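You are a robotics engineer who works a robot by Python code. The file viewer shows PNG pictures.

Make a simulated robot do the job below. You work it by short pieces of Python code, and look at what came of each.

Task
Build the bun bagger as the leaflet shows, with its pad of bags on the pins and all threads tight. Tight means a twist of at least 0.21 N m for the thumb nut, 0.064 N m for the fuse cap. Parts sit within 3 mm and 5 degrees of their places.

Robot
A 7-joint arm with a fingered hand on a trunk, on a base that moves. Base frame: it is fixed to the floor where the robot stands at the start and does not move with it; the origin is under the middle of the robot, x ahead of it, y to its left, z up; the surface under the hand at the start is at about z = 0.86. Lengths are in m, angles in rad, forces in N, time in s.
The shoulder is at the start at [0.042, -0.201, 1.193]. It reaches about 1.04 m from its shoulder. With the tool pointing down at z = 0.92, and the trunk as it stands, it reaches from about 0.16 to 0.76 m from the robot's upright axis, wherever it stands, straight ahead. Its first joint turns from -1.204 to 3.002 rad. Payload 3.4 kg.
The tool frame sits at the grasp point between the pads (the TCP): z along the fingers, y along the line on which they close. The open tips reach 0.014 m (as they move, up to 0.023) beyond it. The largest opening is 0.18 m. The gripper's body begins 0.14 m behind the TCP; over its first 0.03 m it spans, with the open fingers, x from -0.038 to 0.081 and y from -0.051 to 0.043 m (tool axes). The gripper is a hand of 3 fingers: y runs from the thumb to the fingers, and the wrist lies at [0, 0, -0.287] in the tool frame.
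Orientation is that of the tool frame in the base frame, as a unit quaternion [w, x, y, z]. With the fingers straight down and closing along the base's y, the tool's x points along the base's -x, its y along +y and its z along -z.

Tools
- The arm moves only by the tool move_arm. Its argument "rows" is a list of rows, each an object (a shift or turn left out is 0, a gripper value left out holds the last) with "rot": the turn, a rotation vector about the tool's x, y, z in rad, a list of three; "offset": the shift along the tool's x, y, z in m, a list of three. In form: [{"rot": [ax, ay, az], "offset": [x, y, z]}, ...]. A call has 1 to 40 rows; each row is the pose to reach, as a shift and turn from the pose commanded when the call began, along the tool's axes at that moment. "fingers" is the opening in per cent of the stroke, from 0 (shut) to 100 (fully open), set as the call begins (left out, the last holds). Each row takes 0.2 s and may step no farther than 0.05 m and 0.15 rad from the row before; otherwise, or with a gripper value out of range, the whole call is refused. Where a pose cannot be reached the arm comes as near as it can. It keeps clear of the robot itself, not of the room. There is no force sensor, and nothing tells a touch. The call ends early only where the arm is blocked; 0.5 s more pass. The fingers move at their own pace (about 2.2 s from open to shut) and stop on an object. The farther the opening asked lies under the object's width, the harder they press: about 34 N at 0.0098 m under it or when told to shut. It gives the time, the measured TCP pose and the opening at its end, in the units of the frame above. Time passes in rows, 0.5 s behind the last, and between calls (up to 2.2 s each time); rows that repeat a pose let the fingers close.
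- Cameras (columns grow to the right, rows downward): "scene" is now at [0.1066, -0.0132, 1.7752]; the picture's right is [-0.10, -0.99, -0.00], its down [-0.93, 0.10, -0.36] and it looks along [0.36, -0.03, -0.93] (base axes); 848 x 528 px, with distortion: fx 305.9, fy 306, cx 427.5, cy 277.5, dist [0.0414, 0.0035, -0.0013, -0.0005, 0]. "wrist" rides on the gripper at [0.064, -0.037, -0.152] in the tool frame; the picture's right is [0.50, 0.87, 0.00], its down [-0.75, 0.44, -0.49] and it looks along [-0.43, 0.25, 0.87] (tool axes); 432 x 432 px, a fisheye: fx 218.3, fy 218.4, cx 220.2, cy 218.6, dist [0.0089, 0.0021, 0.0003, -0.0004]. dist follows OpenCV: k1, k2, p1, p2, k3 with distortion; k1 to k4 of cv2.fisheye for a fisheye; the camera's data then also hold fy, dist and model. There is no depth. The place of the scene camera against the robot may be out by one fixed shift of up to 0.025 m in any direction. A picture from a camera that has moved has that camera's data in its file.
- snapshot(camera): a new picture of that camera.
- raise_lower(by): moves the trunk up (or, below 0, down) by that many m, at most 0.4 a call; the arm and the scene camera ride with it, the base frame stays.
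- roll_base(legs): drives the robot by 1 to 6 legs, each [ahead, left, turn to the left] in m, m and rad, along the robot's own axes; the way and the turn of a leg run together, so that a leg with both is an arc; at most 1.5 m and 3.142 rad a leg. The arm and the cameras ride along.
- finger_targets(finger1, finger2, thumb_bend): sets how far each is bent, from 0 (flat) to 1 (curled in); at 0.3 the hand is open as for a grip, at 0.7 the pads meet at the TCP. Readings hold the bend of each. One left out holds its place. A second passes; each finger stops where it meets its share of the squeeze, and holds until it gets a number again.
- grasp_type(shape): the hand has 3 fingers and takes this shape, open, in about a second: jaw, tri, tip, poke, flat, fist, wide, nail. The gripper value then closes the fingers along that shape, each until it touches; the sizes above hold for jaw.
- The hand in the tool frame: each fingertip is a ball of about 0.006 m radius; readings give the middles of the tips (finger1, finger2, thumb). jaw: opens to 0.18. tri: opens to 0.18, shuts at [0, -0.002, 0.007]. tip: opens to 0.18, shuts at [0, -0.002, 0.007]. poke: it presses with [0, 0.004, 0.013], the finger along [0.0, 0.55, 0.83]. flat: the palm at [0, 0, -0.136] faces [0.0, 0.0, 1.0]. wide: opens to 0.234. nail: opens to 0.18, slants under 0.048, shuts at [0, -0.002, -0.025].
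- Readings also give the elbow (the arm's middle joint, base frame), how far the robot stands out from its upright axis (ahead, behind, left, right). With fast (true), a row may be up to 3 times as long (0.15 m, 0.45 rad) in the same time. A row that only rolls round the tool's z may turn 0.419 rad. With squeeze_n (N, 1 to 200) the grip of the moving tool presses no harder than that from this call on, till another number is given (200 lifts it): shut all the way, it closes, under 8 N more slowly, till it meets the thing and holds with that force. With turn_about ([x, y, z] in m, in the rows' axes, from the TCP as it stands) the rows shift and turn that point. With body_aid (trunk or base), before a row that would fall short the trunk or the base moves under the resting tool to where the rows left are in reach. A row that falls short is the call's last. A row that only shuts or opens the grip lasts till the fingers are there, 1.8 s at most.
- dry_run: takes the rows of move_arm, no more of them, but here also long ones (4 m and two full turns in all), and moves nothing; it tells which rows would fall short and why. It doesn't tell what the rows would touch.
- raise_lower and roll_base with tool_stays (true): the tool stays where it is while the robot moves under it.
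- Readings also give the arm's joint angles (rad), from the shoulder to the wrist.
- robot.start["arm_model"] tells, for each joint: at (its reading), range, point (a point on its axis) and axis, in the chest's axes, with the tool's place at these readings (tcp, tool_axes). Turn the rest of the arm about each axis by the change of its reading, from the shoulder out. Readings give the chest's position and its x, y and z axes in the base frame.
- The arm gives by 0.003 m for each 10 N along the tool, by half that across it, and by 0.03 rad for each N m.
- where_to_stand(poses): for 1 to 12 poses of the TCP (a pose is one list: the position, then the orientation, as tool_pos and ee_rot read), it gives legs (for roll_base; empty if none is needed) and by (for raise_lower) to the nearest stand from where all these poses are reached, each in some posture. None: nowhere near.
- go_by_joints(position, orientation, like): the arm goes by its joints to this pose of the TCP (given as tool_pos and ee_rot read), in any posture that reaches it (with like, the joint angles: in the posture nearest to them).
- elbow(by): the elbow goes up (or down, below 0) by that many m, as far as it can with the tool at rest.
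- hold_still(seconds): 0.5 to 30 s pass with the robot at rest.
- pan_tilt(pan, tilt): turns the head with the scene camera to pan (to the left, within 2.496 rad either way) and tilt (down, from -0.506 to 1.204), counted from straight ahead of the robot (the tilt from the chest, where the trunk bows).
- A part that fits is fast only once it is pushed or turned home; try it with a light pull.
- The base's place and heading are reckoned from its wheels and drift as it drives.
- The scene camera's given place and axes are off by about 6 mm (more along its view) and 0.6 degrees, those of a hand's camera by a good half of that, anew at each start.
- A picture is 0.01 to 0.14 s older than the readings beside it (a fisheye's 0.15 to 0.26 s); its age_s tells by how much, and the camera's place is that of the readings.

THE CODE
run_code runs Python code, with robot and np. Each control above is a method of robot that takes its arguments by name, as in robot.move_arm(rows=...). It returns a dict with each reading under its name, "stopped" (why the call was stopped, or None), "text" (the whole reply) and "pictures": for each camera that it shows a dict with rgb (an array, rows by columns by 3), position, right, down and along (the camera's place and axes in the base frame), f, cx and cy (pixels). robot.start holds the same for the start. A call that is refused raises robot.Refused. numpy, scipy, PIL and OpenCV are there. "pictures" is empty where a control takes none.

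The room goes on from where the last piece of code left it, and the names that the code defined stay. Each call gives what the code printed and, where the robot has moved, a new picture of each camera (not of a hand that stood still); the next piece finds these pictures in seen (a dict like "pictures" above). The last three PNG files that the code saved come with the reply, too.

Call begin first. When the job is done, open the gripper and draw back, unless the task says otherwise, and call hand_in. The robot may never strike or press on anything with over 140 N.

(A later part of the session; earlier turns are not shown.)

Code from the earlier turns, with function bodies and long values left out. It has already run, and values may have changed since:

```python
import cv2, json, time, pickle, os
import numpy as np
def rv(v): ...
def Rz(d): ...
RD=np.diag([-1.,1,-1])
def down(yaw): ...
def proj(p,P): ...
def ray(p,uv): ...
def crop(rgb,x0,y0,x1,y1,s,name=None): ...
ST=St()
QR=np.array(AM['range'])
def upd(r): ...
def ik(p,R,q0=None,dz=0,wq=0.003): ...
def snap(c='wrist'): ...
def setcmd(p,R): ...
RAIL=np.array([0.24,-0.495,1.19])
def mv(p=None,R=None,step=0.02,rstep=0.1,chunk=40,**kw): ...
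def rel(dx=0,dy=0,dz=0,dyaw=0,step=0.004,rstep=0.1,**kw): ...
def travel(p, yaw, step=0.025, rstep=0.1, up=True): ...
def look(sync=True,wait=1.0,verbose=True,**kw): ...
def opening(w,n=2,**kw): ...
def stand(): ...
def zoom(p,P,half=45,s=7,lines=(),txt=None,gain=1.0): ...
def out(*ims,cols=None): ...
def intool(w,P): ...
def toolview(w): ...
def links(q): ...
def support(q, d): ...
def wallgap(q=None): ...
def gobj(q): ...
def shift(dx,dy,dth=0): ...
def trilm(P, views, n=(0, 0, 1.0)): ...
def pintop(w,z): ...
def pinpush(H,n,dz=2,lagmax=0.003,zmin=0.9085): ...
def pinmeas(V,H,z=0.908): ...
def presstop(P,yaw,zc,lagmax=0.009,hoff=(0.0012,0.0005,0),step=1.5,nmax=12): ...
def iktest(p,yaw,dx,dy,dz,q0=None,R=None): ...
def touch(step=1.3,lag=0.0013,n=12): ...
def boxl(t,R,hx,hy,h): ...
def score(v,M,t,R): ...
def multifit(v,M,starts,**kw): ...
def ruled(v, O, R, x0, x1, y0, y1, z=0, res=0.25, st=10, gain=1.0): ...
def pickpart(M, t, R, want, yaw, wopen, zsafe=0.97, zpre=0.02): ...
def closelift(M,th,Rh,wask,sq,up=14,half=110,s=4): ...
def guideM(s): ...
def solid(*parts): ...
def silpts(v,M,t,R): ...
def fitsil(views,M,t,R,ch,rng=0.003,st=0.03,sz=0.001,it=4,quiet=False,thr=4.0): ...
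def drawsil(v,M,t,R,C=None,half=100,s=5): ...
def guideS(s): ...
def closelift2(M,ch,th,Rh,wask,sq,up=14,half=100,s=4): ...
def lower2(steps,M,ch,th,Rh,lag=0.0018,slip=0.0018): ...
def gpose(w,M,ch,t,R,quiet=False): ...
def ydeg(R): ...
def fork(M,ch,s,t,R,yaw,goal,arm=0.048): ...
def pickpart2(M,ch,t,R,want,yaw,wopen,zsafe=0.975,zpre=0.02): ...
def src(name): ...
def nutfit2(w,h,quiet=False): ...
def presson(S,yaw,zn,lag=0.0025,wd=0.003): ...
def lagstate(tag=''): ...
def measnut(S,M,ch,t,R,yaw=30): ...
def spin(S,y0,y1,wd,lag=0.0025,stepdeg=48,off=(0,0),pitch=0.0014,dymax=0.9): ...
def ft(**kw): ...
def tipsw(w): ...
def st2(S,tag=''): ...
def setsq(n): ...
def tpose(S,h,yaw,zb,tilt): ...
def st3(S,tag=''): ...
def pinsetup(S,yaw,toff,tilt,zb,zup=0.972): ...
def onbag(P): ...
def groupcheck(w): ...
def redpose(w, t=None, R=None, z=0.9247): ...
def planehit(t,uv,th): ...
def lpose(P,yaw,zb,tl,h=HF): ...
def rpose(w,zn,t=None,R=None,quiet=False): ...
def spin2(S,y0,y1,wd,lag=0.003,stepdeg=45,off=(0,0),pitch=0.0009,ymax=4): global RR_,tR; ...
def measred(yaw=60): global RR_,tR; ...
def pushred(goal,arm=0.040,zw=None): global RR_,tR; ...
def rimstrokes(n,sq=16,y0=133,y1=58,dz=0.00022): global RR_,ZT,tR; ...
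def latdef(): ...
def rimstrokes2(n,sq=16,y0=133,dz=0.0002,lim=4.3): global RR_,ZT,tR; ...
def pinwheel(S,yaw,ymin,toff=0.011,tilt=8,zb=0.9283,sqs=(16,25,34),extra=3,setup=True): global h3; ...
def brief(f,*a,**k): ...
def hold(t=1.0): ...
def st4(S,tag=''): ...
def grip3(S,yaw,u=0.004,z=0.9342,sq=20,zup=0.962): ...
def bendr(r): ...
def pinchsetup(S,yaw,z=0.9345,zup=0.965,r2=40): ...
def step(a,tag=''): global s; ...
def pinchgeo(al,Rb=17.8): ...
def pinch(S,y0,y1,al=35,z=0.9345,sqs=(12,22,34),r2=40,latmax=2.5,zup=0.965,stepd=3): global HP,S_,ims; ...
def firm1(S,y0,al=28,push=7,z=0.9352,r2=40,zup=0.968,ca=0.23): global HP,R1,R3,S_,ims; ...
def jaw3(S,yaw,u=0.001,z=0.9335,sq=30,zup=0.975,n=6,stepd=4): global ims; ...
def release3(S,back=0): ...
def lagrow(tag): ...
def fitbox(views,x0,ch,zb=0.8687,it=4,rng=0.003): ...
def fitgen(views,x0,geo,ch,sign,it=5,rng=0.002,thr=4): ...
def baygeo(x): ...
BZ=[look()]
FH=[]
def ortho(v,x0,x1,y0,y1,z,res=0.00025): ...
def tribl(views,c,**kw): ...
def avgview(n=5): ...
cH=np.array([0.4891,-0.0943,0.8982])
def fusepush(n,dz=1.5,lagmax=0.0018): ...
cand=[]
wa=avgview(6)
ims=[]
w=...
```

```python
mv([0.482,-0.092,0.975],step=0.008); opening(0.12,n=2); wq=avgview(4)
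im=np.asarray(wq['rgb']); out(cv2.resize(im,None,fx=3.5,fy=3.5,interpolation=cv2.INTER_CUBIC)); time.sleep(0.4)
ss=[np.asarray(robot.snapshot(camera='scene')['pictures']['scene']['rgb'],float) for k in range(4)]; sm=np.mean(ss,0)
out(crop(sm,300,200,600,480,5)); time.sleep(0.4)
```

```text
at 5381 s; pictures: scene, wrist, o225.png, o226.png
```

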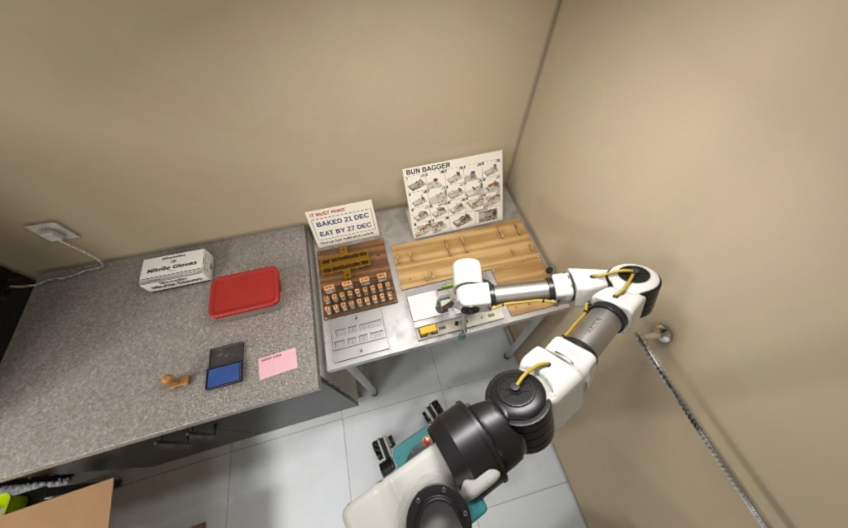

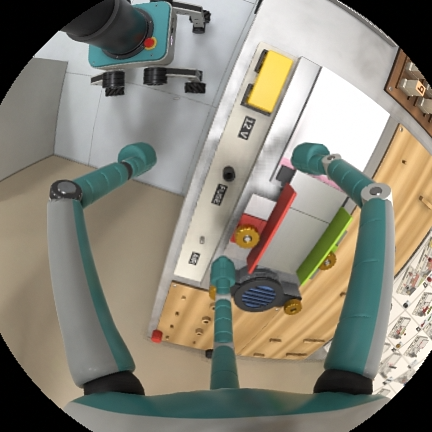

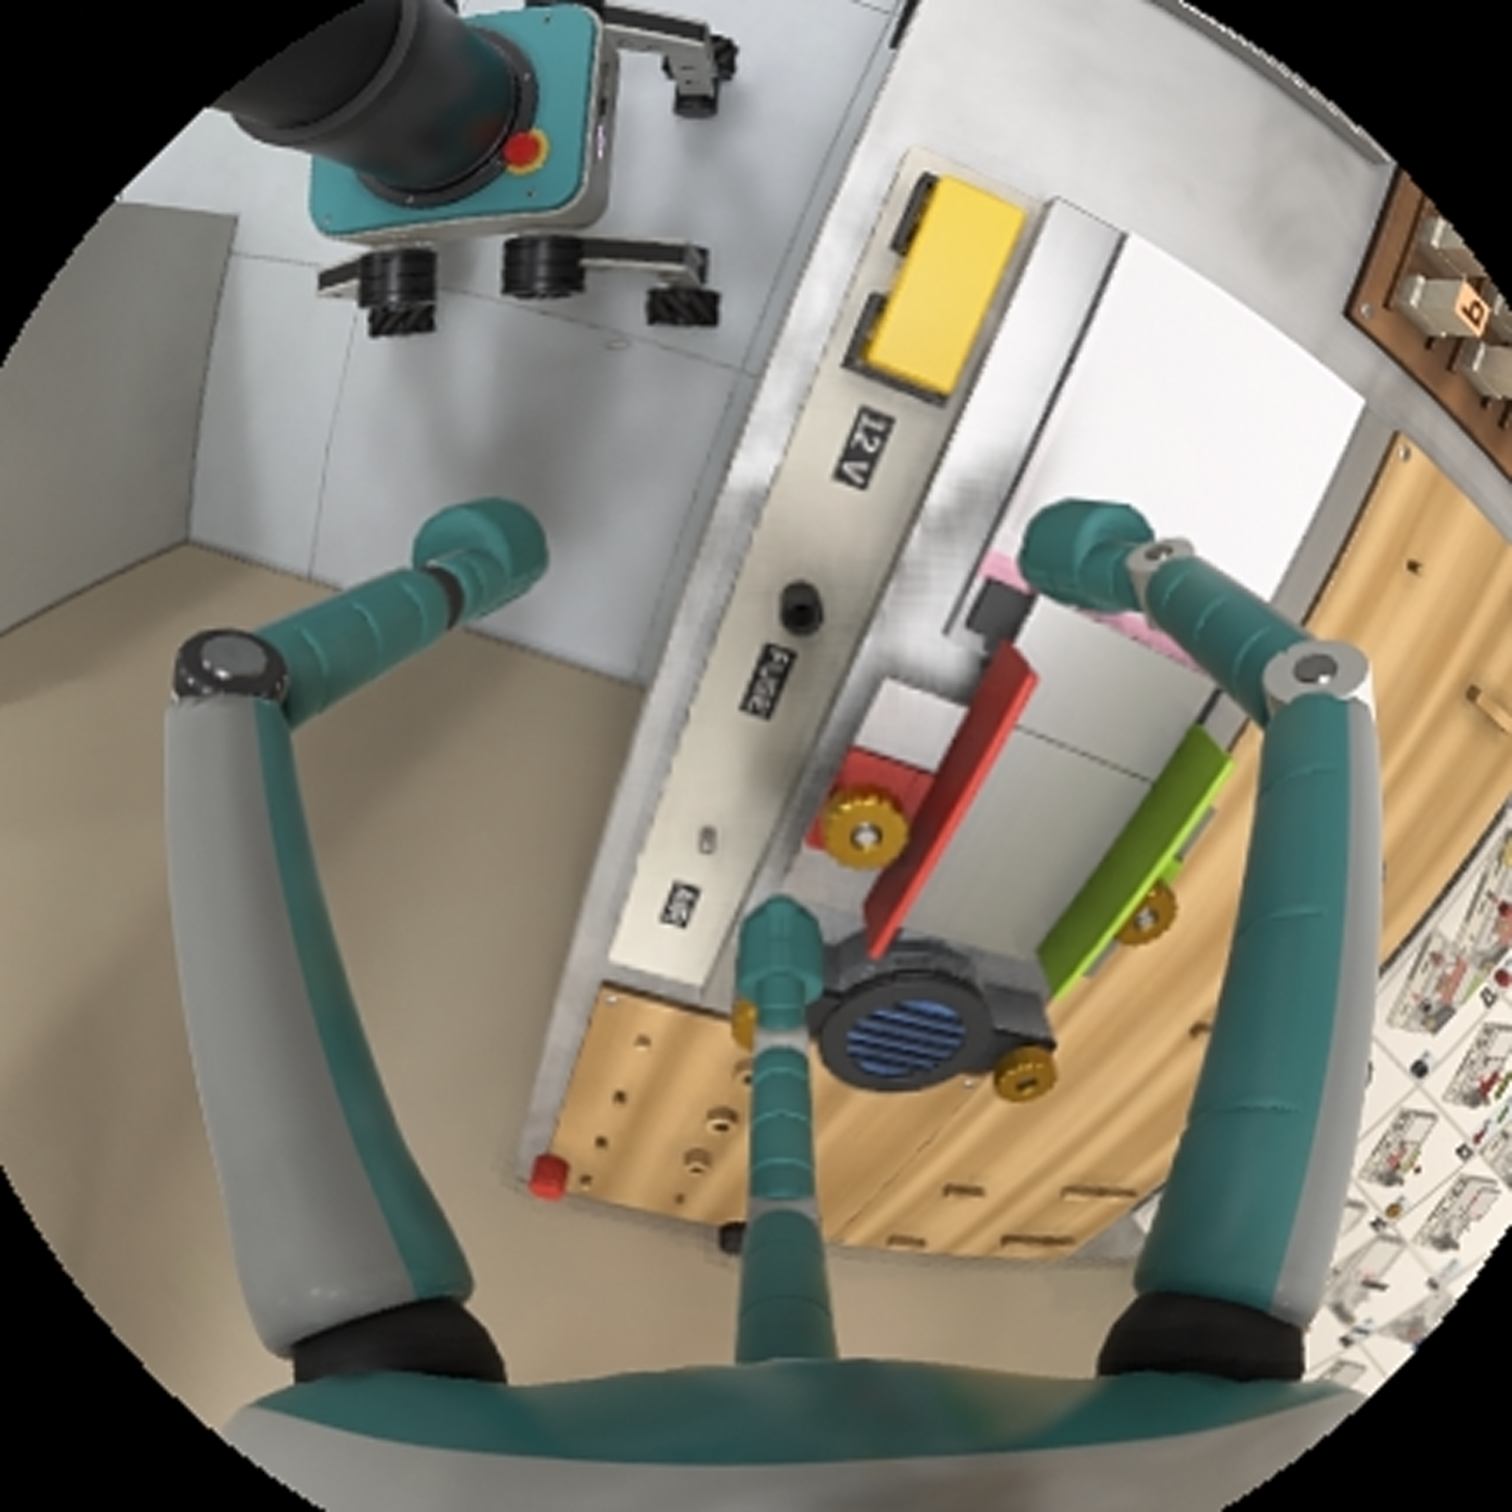

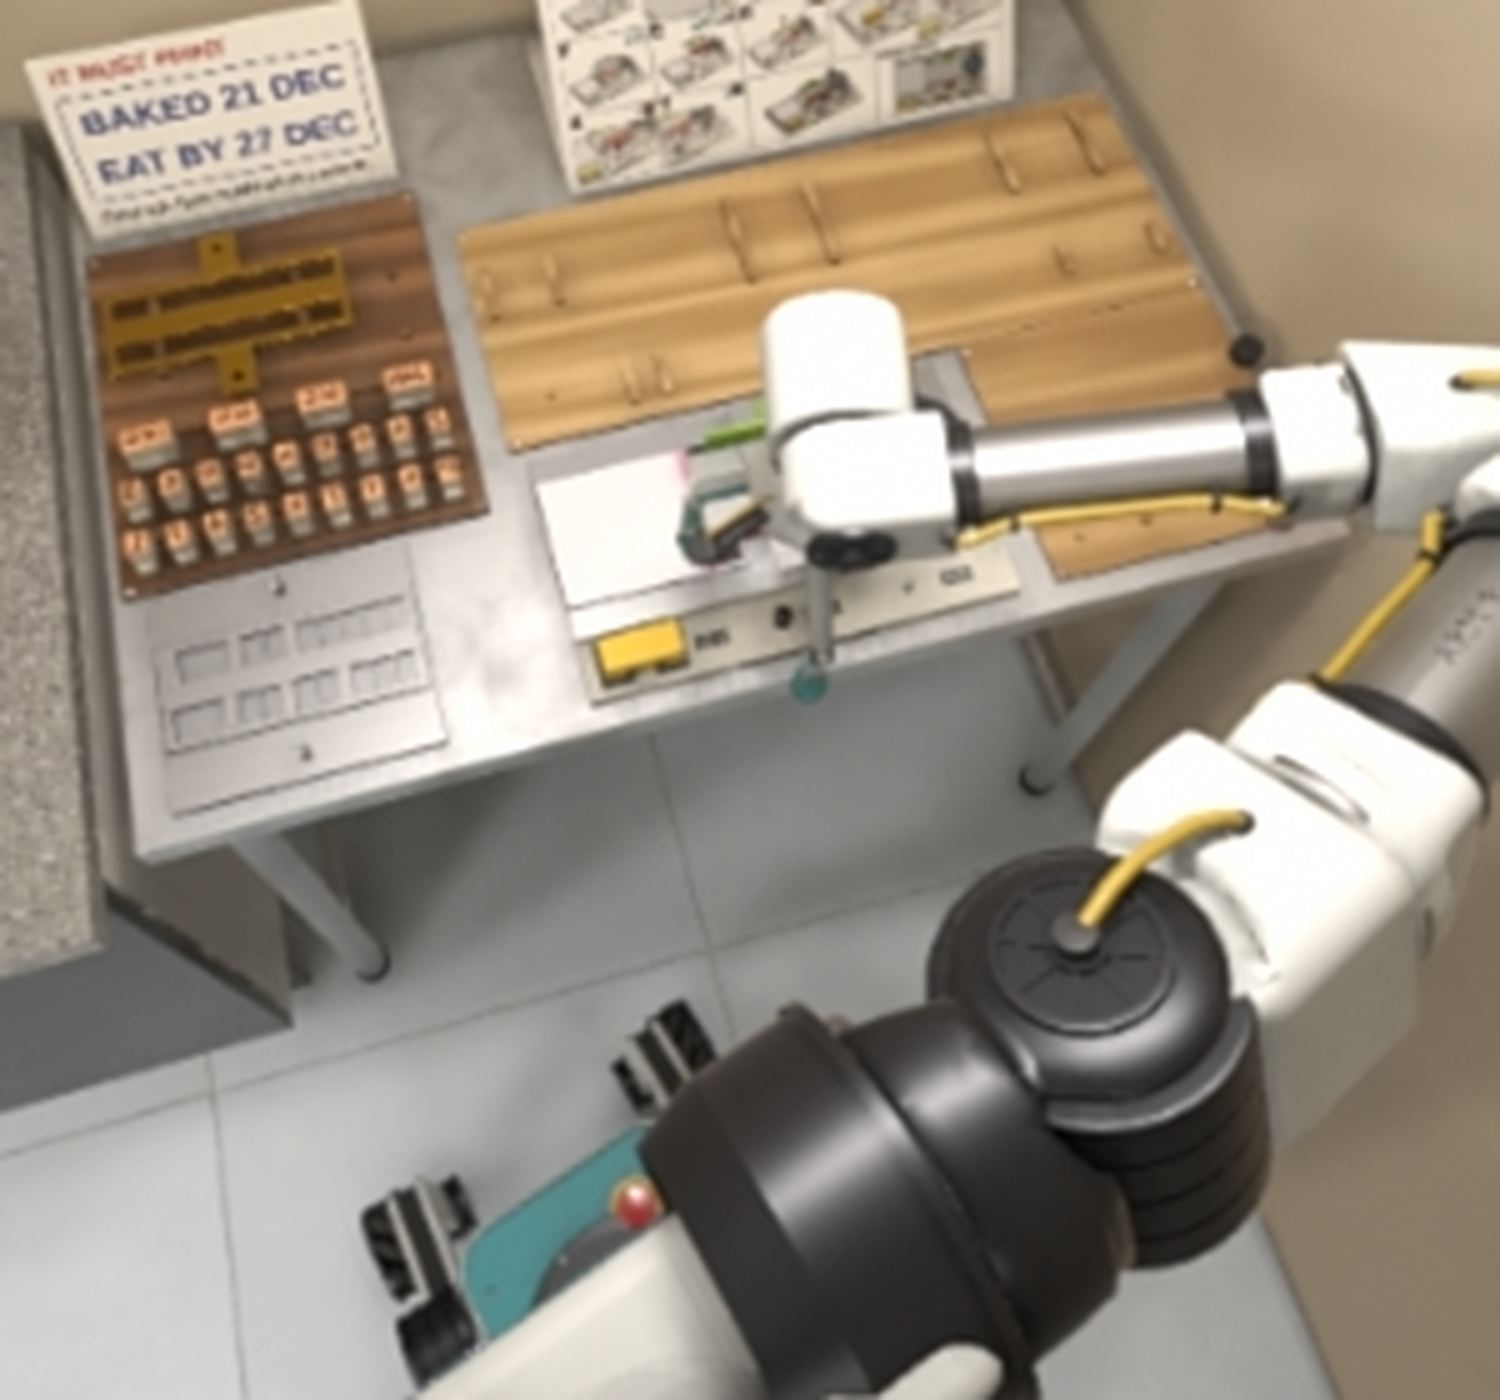

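```python
def onplane(v,uv,z): r=ray(v,np.array(uv,float)); return v['position']+r*(z-v['position'][2])/r[2]
PFl=onplane(wq,[175.3,97.7],0.003); print(PFl)
vs=[('BZ0',BZ[0]),('FH2',FH[2]),('FH3',FH[3]),('cand2',cand[2][2]),('wa',wa),('w',w),('wq',wq)]
ims=[]
for n,v in vs:
    if abs(v['position'][2])<0.5: continue
    ims.append(zoom(v,PFl,22,8,txt=n,gain=1.2))
out(*ims,cols=4); time.sleep(0.4)
print(robot.start['arm_model'].keys() if isinstance(robot.start['arm_model'],dict) else type(robot.start['arm_model']))
r=robot.hold_still(seconds=0.5); print(r['text'])
```

```text
[ 0.2243 -0.0603  0.003 ]
dict_keys(['at', 'range', 'point', 'axis', 'slides', 'tcp', 'tool_axes'])
clock: 5381.9
tool_pos: [0.4874, -0.0322, 0.9751]
ee_rot: [0.0, 0.723, 0.69, -0.002]
width: 0.1197
shape: jaw
bend: [0.43, 0.43, 0.44]
fingertips: [[0.0564, 0.033, 0.0072], [-0.0575, 0.0335, 0.0086], [0.0, -0.0655, 0.0068]]
joint angles: [1.028, 1.457, -1.449, 2.47, 1.197, -1.368, 1.499]
elbow: [0.347, -0.3579, 1.3489]
trunk travel left (down, up): [-0.493, 0.049]
robot x, y, heading: [0.0382, 0.1417, 0.408]
stands out: [0.421, 0.271, 0.268, 0.659]
chest position: [0.0442, 0.1368, 1.3855]
chest axes: [[0.9191, 0.394, -0.0029], [-0.394, 0.9191, 0.0055], [0.0049, -0.0039, 1.0]]
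head pan, tilt: [-0.55, 1.049]
at 5382 s; pictures: scene, wrist, o227.png
```

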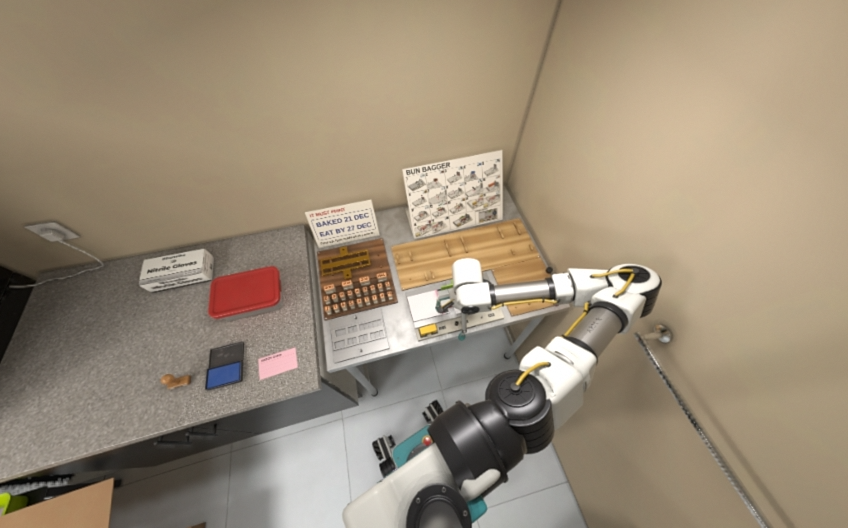

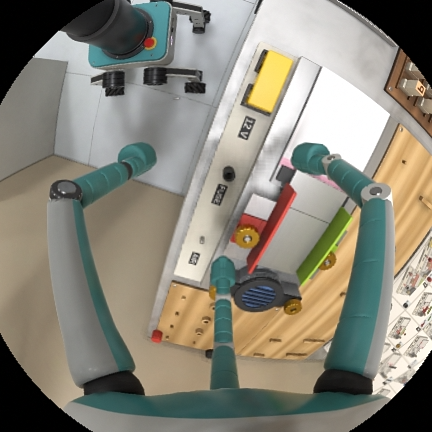

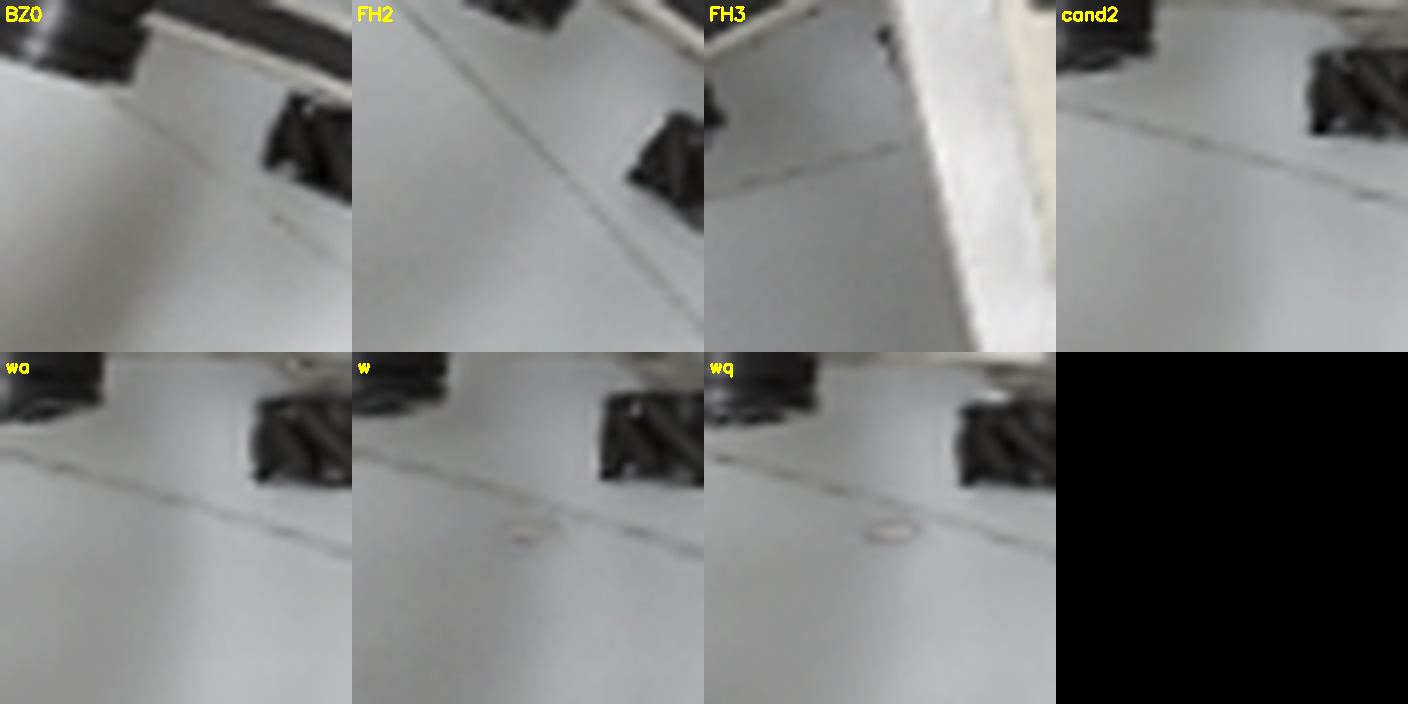

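```python
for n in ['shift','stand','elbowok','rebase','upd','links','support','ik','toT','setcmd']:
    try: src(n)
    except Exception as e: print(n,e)
SV=[]
for pan,tilt in ((0.9,1.15),(2.2,1.1),(-2.0,1.1),(-0.55,1.049)):
    upd(robot.pan_tilt(pan=pan,tilt=tilt)); hold(0.5); SV.append(snap('scene'))
out(*[np.asarray(v['rgb']) for v in SV[:3]],cols=2); time.sleep(0.4)
```

```text
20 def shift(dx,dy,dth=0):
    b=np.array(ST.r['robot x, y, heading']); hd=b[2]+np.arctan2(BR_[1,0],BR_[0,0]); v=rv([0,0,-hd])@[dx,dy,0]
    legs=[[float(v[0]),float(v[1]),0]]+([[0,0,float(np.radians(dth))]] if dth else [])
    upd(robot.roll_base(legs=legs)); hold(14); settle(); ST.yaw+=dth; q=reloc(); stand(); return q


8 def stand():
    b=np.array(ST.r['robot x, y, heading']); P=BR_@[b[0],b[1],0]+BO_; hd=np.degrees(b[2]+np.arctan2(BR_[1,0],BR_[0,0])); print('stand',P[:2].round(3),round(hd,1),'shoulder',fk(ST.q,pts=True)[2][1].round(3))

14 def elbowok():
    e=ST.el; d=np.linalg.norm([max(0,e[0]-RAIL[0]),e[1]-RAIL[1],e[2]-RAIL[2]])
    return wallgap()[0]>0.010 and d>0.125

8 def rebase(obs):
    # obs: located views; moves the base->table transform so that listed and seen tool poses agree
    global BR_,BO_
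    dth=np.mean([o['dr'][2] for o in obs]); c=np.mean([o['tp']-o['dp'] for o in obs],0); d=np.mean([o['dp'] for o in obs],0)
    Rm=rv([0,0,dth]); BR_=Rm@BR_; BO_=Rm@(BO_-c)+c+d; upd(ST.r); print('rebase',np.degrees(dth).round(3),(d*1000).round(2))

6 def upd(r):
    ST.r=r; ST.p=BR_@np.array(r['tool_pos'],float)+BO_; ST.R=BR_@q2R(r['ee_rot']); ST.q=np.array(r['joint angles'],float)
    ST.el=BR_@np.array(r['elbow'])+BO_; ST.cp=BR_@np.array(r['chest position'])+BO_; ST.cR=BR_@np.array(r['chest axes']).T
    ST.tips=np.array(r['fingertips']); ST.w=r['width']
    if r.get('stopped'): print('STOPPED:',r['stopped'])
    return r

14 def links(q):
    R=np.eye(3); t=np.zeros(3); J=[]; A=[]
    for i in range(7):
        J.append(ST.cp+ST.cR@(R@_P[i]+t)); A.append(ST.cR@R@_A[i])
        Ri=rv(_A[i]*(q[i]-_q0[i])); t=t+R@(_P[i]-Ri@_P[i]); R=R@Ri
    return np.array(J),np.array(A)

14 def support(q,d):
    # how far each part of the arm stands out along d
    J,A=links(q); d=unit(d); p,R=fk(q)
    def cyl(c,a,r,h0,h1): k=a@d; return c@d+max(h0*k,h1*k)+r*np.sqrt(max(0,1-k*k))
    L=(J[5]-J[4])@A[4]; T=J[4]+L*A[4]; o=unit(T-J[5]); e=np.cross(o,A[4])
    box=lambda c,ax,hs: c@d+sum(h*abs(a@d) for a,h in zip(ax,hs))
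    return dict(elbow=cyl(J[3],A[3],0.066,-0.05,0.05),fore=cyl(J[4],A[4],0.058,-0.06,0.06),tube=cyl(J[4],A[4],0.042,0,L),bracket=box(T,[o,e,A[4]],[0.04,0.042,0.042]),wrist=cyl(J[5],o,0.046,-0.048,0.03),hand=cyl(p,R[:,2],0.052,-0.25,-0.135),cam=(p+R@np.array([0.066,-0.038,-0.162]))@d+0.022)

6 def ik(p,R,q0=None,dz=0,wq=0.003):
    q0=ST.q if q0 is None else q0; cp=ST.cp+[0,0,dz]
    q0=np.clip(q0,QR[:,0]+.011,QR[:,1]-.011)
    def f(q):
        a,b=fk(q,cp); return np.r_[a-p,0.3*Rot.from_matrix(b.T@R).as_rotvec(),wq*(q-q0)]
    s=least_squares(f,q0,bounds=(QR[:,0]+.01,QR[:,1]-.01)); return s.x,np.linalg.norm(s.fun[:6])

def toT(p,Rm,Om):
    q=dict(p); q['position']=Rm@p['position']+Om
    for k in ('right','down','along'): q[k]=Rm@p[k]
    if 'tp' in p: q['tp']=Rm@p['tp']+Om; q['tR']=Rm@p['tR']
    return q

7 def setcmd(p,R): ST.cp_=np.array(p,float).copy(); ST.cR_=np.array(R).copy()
at 5394 s; pictures: scene, wrist, o228.png
```

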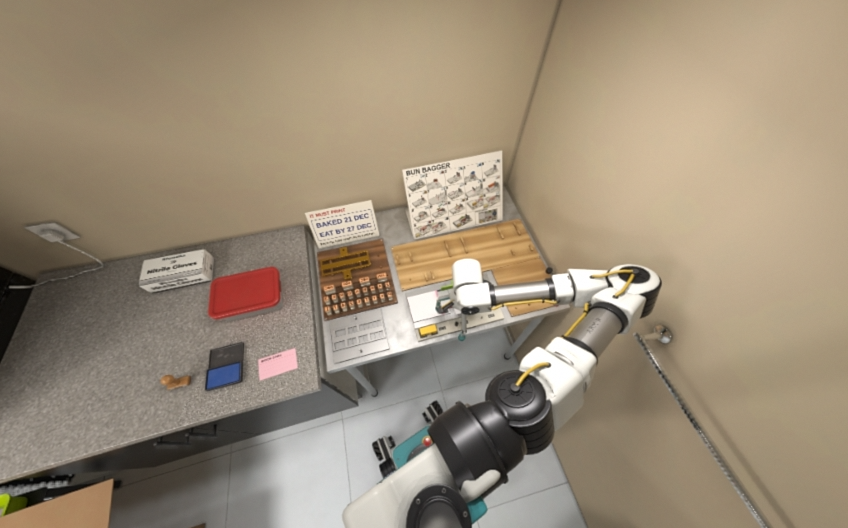

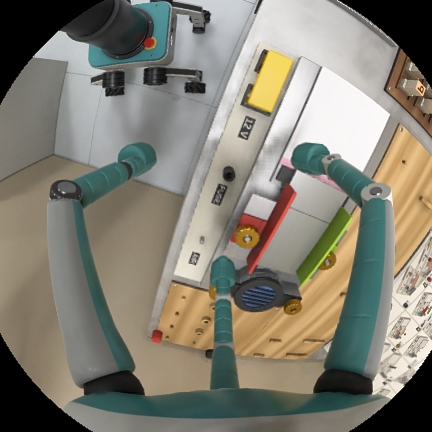

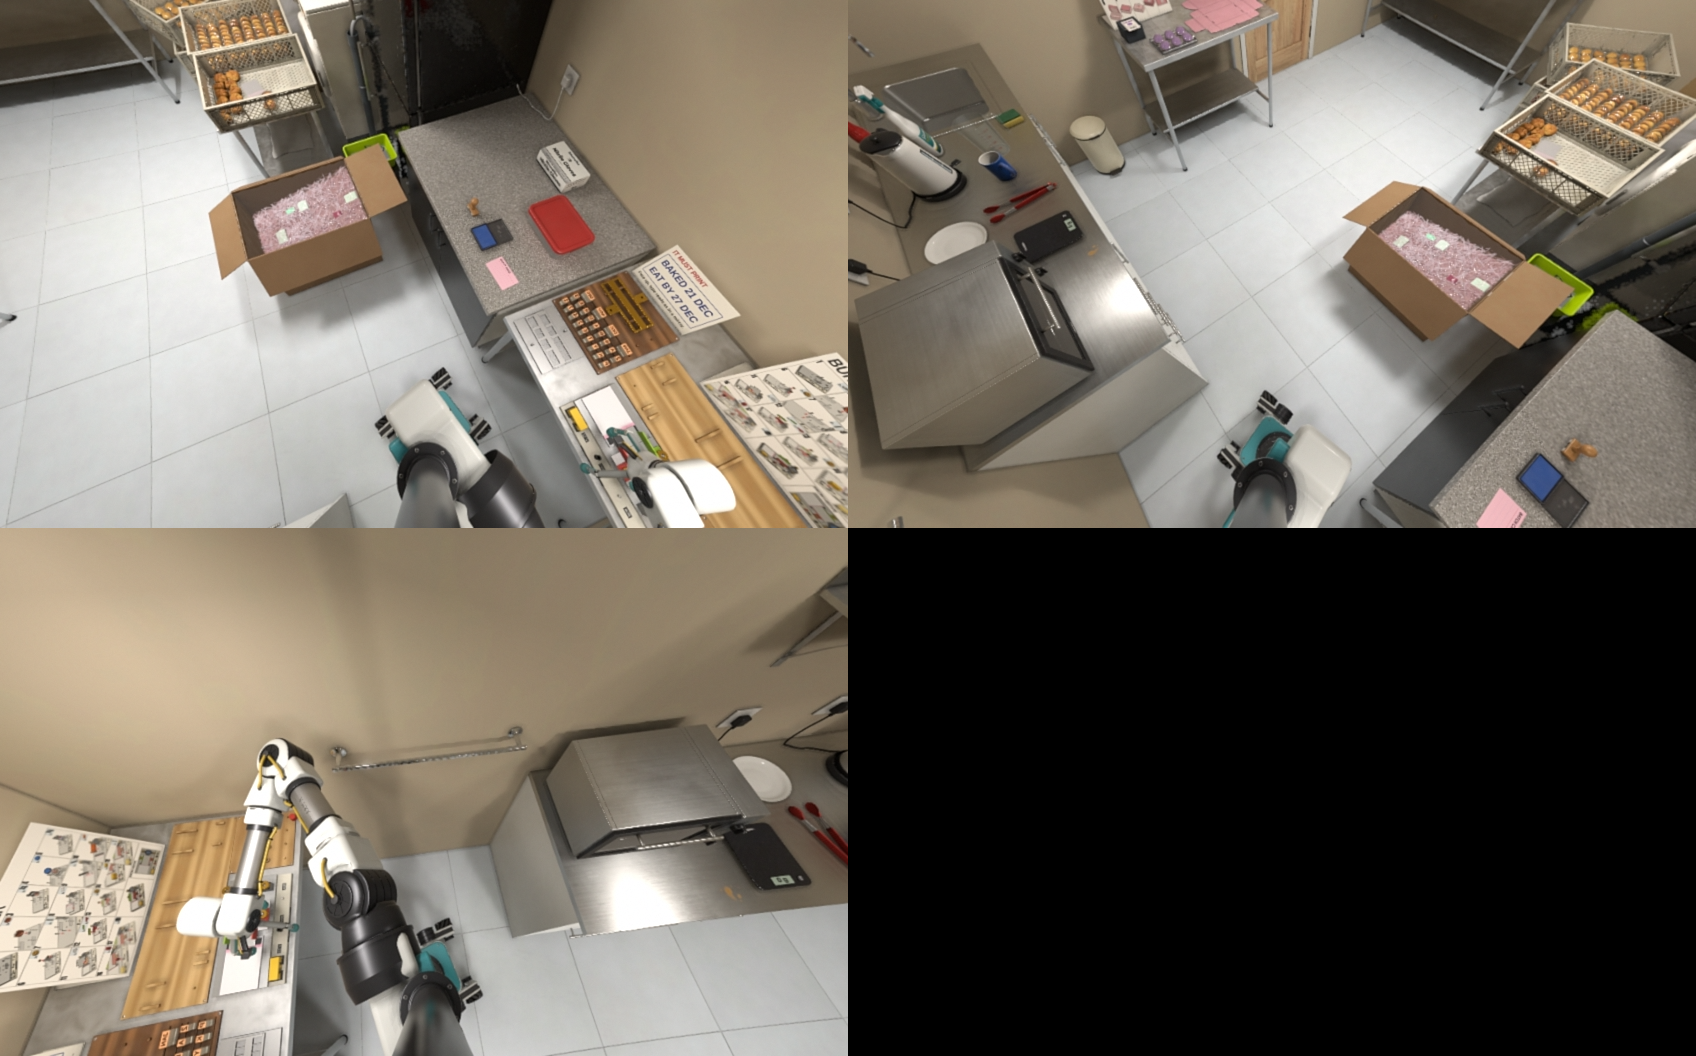

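```python
def floormap(v,z=0,res=0.004):
    X,Y=np.meshgrid(np.arange(0.9,-1.3,-res),np.arange(1.5,-0.7,-res),indexing='ij'); P=np.stack([X,Y,0*X+z],-1); U=proj(v,P.reshape(-1,3)).reshape(*X.shape,2).astype(np.float32)
    im=cv2.remap(np.asarray(v['rgb']),U[...,0],U[...,1],cv2.INTER_LINEAR); im[((P-v['position'])@v['along'])<0.3]=0; im=im.copy()
    for x in np.arange(-1.0,0.9,0.5): i=int((0.9-x)/res); cv2.line(im,(0,i),(im.shape[1],i),(255,0,0),1); cv2.putText(im,'x%.1f'%x,(2,i-2),0,0.4,(255,0,0),1)
    for y in np.arange(-0.5,1.5,0.5): j=int((1.5-y)/res); cv2.line(im,(j,0),(j,im.shape[0]),(255,0,0),1); cv2.putText(im,'y%.1f'%y,(j+2,12),0,0.4,(255,0,0),1)
    cv2.circle(im,(int((1.5-PFl[1])/res),int((0.9-PFl[0])/res)),4,(255,0,255),1); return im
out(*[floormap(v) for v in SV[:3]],cols=3); time.sleep(0.4)
stand(); print('rail',RAIL,'QR',QR.round(2).tolist())
print('counter corner floor',onplane(SV[2],[512,408],0),onplane(SV[2],[490,318],0),onplane(SV[1],[360,383],0),'top',onplane(SV[2],[570,408],0.9),onplane(SV[1],[330,342],0.9))
print('box',onplane(SV[0],[285,295],0),onplane(SV[0],[383,260],0),'flap',onplane(SV[0],[222,280],0.45), 'left counter',onplane(SV[0],[475,347],0),onplane(SV[0],[490,312],0.9))
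J,A=links(ST.q); print(J.round(3),A.round(2),np.linalg.norm(J[3]-J[1]),np.linalg.norm(J[5]-J[3]))
```

```text
stand [0.056 0.135] 16.2 shoulder [ 0.131 -0.055  1.386]
rail [ 0.24  -0.495  1.19 ] QR [[-1.15, 2.97], [-0.4, 2.57], [-2.57, 2.57], [0.03, 2.51], [-2.86, 2.86], [-2.01, 2.01], [-3.0, 3.0]]
counter corner floor [-0.4963 -0.0115  0.    ] [-0.5031 -0.5729  0.    ] [-0.5035  0.0173  0.    ] top [-0.442   0.0381  0.9   ] [-0.4689  0.0746  0.9   ]
box [-0.5577  1.259   0.    ] [0.1477 1.2593 0.    ] flap [-0.703   1.2259  0.45  ] left counter [0.4871 0.4407 0.    ] [0.3995 0.4169 0.9   ]
[[ 0.11   0.017  1.386]
 [ 0.131 -0.055  1.386]
 [ 0.174 -0.162  1.379]
 [ 0.3   -0.401  1.349]
 [ 0.355 -0.302  1.315]
 [ 0.476 -0.089  1.265]
 [ 0.476 -0.089  1.21 ]] [[ 0.28 -0.96 -0.  ]
 [-0.5  -0.14 -0.86]
 [ 0.37 -0.93 -0.06]
 [ 0.4   0.1   0.91]
 [ 0.24  0.95 -0.2 ]
 [ 0.97 -0.24  0.  ]
 [ 0.   -0.   -1.  ]] 0.38612754742109306 0.3681605974616186
at 5394 s; pictures: o229.png
```

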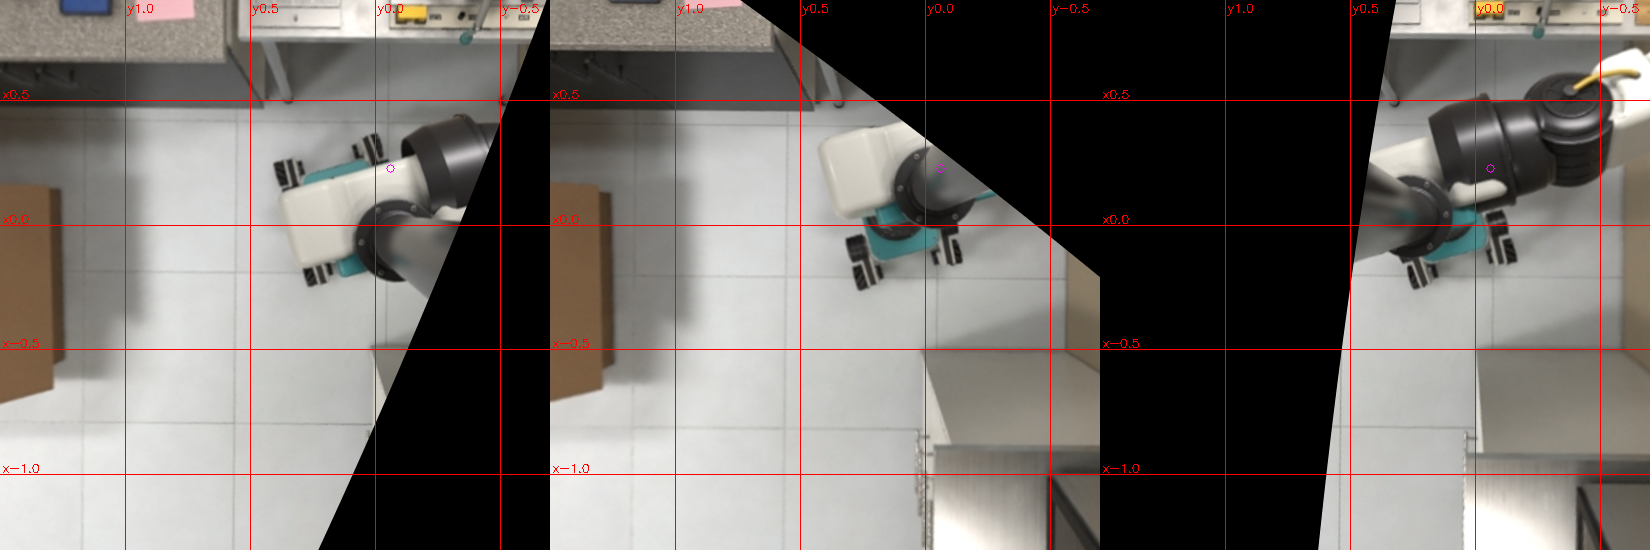

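```python
opening(0.06,n=2); mv([0.482,-0.092,1.0],step=0.012); w=look()
q=shift(-0.06,0.145)
def tpose2(P,az,tilt):
    # hand tilted by 'tilt' deg; its fingers point toward azimuth az; thumb on the upper (az) side
    yaw=az-270; ax=np.array([-np.sin(np.radians(az)),np.cos(np.radians(az)),0]); return rv(-ax*np.radians(tilt))@down(yaw)
for tl in (0,30,45):
    R=tpose2(PFl,28,tl); print(tl,R[:,2].round(2),R[:,1].round(2))
    for q0 in ([0.3,0.3,0,0.5,0,0,0],[0.0,0.3,0,0.6,1.5,-0.7,-1.5],[0.0,0.3,0,0.6,-1.5,0.7,1.5],[0.0,0.3,-1,0.6,1.5,-0.7,1.5]):
        q,e=ik(PFl+[0,0,0.005],R,np.array(q0,float),dz=-0.485); q,e=ik(PFl+[0,0,0.005],R,q,dz=-0.485); print('  ',q.round(2),round(e,4),(links(q)[0][3]-[0,0,0.485]).round(2))
print(ST.q)
```

```text
vis [ 481.96  -91.74 1000.83] yaw -99.86 tilt [-2.8 -3.3] n 17 | vis-cmd [-0.04  0.26  0.83] vis-cam [ 0.6 -0.9  0.1] w 0.0596
loc n=8/9 med 0.21 dp [-1.93  0.95  1.67] dr [-1.7 -7.3 -9.8] tcp [ 420.75   43.49 1000.93]
rebase -0.559 [-1.93  0.95  1.67]
loc n=6/7 med 0.13 dp [ 0.17 -0.09  1.46] dr [-0.8 -2.2  0.1] tcp [ 420.93   43.4  1002.39]
rebase 0.007 [ 0.17 -0.09  1.46]
stand [-0.004  0.278] 15.6 shoulder [0.07  0.084 1.388]
0 [ 0.  0. -1.] [-0.88 -0.47  0.  ]
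   [ 0.14 -0.31  1.33  1.18 -0.26 -0.93  1.75] 0.0 [0.11 0.19 0.53]
   [-0.3   0.73 -0.85  1.32  0.36 -0.59 -2.62] 0.0 [ 0.07 -0.16  0.61]
   [-0.15  0.81 -0.86  1.08 -2.28  0.49  0.06] 0.0 [ 0.12 -0.17  0.62]
   [-0.45  0.24 -0.02  1.3   0.28 -0.86  2.86] 0.0 [-0.03 -0.04  0.55]
30 [ 0.44  0.23 -0.87] [-0.76 -0.41 -0.5 ]
   [-0.26 -0.15  1.01  1.19  0.84 -0.92  1.39] 0.0 [-0.02  0.09  0.53]
   [-0.2  -0.17  1.12  1.18  0.78 -0.97  1.33] 0.0 [-0.    0.1   0.52]
   [-0.37  0.72 -0.68  0.93 -2.73 -0.24  0.33] 0.0 [ 0.05 -0.17  0.61]
   [-0.5   0.65 -0.51  1.23  1.96  0.06  1.78] 0.0 [ 0.01 -0.16  0.61]
45 [ 0.62  0.33 -0.71] [-0.62 -0.33 -0.71]
   [-0.26  0.02  1.09  0.83  1.33 -1.02  0.94] 0.0 [-0.    0.03  0.53]
   [-0.44  0.38  0.08  0.71  2.55 -0.67  0.68] 0.0 [-0.01 -0.09  0.57]
   [-0.37  0.53 -0.91  0.78  0.9   0.69  2.99] 0.0 [ 0.01 -0.11  0.57]
   [-0.45  0.28  0.32  0.78  2.19 -0.7   0.83] 0.0 [-0.03 -0.06  0.56]
[ 1.063  1.48  -1.403  2.491  1.267 -1.412  1.491]
at 5415 s; pictures: scene, wrist
```

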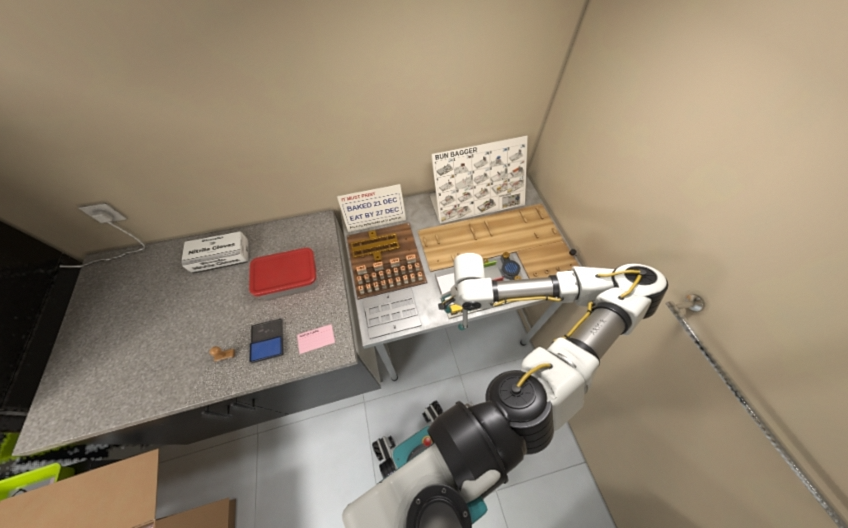

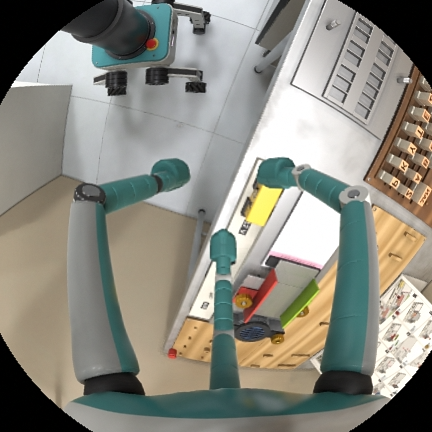

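```python
def status(tag=''):
    J,A=links(ST.q); s=support(ST.q,[1,0,0]); print(tag,'tcp',ST.p.round(3),'el',ST.el.round(2),'wr',J[5].round(2),'q',ST.q.round(2),'wall %.3f'%wallgap()[0],'xmax %.2f'%max(s.values()),'chest %.3f'%ST.cp[2])
for p,yaw in (((0.38,-0.08,1.0),-80),((0.32,-0.15,0.98),-50),((0.26,-0.17,0.92),-20),((0.24,-0.15,0.8),10),((0.23,-0.12,0.68),40)):
    travel(p,yaw,step=0.025,up=False); status()
```

```text
tcp [ 0.38  -0.081  1.   ] el [ 0.12 -0.29  1.43] wr [ 0.38 -0.08  1.29] q [ 0.98  1.84 -1.44  2.49  1.3  -1.19  0.82] wall 0.186 xmax 0.44 chest 1.389
 tcp [ 0.32  -0.151  0.979] el [ 0.05 -0.28  1.48] wr [ 0.32 -0.15  1.27] q [ 0.89  2.06 -1.58  2.5   1.24 -0.96  0.12] wall 0.193 xmax 0.38 chest 1.387
 tcp [ 0.26  -0.171  0.92 ] el [ 0.05 -0.28  1.49] wr [ 0.26 -0.17  1.21] q [ 0.81  2.06 -1.86  2.46  0.9  -0.72 -0.3 ] wall 0.197 xmax 0.32 chest 1.388
 tcp [ 0.24  -0.151  0.8  ] el [ 0.14 -0.29  1.41] wr [ 0.24 -0.15  1.09] q [ 0.75  1.75 -2.12  2.23  0.4  -0.56 -0.35] wall 0.185 xmax 0.29 chest 1.388
 tcp [ 0.23  -0.118  0.68 ] el [ 0.21 -0.26  1.3 ] wr [ 0.23 -0.12  0.97] q [ 0.64  1.4  -2.2   1.9   0.04 -0.47 -0.35] wall 0.210 xmax 0.29 chest 1.388
at 5425 s; pictures: scene, wrist
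```

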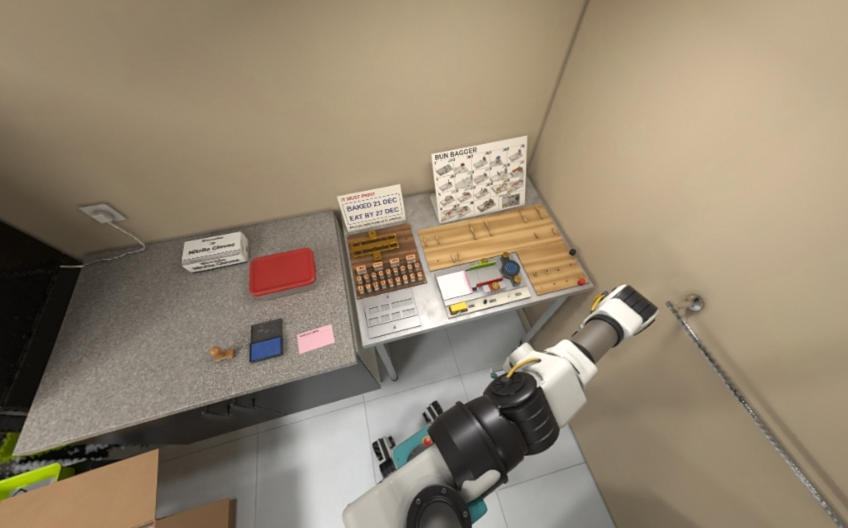

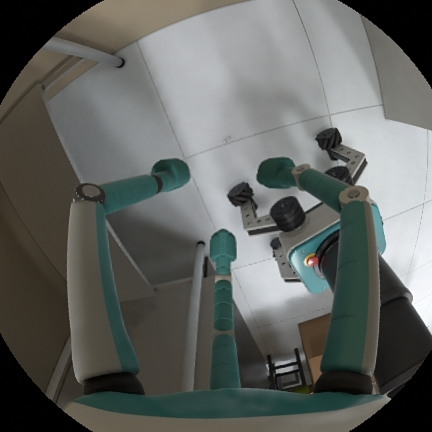

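```python
travel((0.224,-0.08,0.66),90,up=False); status()
FL=[]
for by in (-0.25,-0.22):
    upd(robot.raise_lower(by=by)); hold(1.5); setcmd(ST.p,ST.R); status(); FL.append(snap())
print(ST.r['text'])
out(*[zoom(v,PFl,40,8,gain=1.1) for v in FL]); time.sleep(0.4)
```

```text
tcp [ 0.223 -0.081  0.661] el [ 0.22 -0.25  1.27] wr [ 0.22 -0.08  0.95] q [ 0.57  1.3  -2.15  1.89  0.02 -0.56 -1.16] wall 0.224 xmax 0.29 chest 1.389
 tcp [ 0.223 -0.079  0.41 ] el [ 0.22 -0.25  1.02] wr [ 0.22 -0.08  0.7 ] q [ 0.24  1.34 -1.71  1.91 -0.04 -0.57 -1.23] wall 0.223 xmax 0.28 chest 1.140
 tcp [ 0.222 -0.078  0.19 ] el [ 0.27 -0.24  0.8 ] wr [ 0.22 -0.08  0.48] q [ 0.02  1.34 -1.26  1.86 -0.45 -0.54 -0.98] wall 0.243 xmax 0.34 chest 0.918
clock: 5438.2
tool_pos: [0.2328, -0.0518, 0.1865]
ee_rot: [0.0, 0.752, -0.659, -0.005]
width: 0.0595
shape: jaw
bend: [0.57, 0.57, 0.57]
fingertips: [[0.032, 0.0175, 0.0073], [-0.0312, 0.0181, 0.0069], [0.0007, -0.0368, 0.0084]]
joint angles: [0.016, 1.335, -1.265, 1.857, -0.45, -0.538, -0.977]
elbow: [0.2987, -0.2055, 0.7983]
trunk travel left (down, up): [-0.022, 0.521]
robot x, y, heading: [-0.0392, 0.2714, 0.406]
stands out: [0.575, 0.27, 0.255, 0.646]
chest position: [0.1109, 0.328, 0.9145]
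chest axes: [[0.7848, 0.3404, -0.5179], [-0.3947, 0.9188, 0.0058], [0.4778, 0.1999, 0.8554]]
head pan, tilt: [-0.55, 1.047]
at 5438 s; pictures: scene, wrist, o230.png
```

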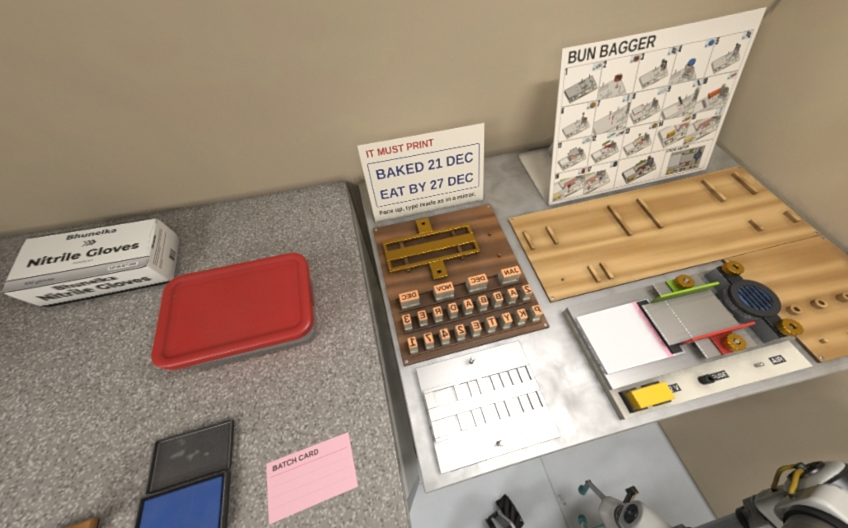

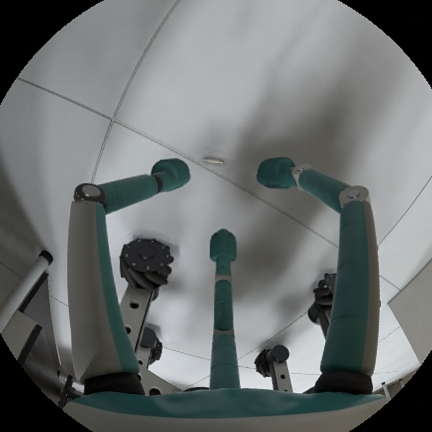

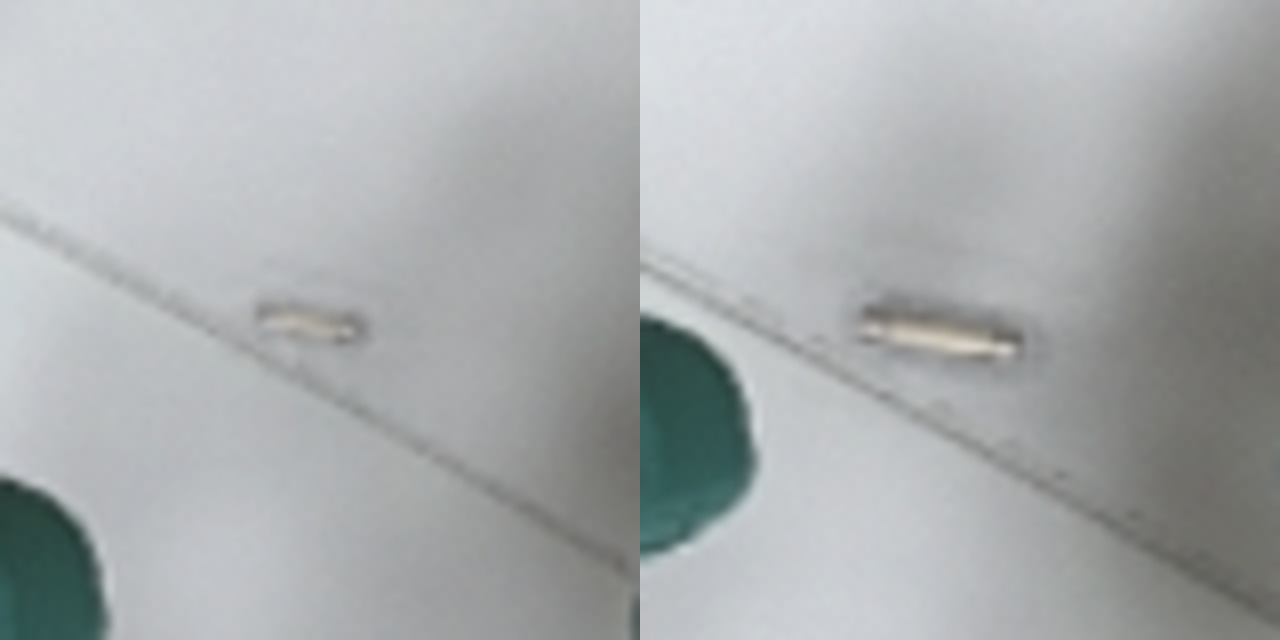

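```python
def cuv(v,P,half,s,xy): u,vv=np.round(proj(v,np.array(P,float))).astype(int); return np.array([u-half,vv-half])+(np.array(xy,float)+.5)/s-.5
e1=onplane(FL[1],cuv(FL[1],PFl,40,8,(858-640,321)),0.003); e2=onplane(FL[1],cuv(FL[1],PFl,40,8,(1024-640,347)),0.003); print(e1,e2,np.linalg.norm(e1-e2),np.degrees(np.arctan2(*(e1-e2)[1::-1])))
PFl=(e1+e2)/2
FV2=[]
travel((PFl[0],PFl[1],0.12),90,step=0.02,up=False); status()
for yaw in (60,110,160):
    travel((PFl[0],PFl[1],0.05),yaw,step=0.015,up=False); hold(1.2); status(); FV2.append(snap())
out(*[zoom(v,PFl,30,9,gain=1.1,lines=[np.array([e1,e2])]) for v in FV2],cols=3); time.sleep(0.4)
```

```text
[ 0.2423 -0.0512  0.003 ] [ 0.2111 -0.0629  0.003 ] 0.0333476248639176 20.47868464695172
 tcp [ 0.228 -0.058  0.12 ] el [ 0.24 -0.21  0.74] wr [ 0.22 -0.05  0.41] q [ 0.11  1.14 -1.29  1.67 -0.36 -0.53 -1.11] wall 0.269 xmax 0.31 chest 0.918
 tcp [ 0.23  -0.059  0.051] el [ 0.2  -0.18  0.68] wr [ 0.23 -0.06  0.34] q [ 0.06  0.93 -1.11  1.41 -0.27 -0.41 -0.81] wall 0.310 xmax 0.28 chest 0.918
 tcp [ 0.229 -0.059  0.05 ] el [ 0.24 -0.18  0.68] wr [ 0.23 -0.06  0.34] q [ 0.28  0.99 -1.44  1.38 -0.42 -0.41 -1.34] wall 0.302 xmax 0.31 chest 0.918
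 tcp [ 0.229 -0.059  0.051] el [ 0.28 -0.17  0.68] wr [ 0.23 -0.06  0.34] q [ 0.49  1.   -1.76  1.36 -0.53 -0.43 -1.92] wall 0.305 xmax 0.36 chest 0.918
at 5452 s; pictures: scene, wrist, o231.png
```

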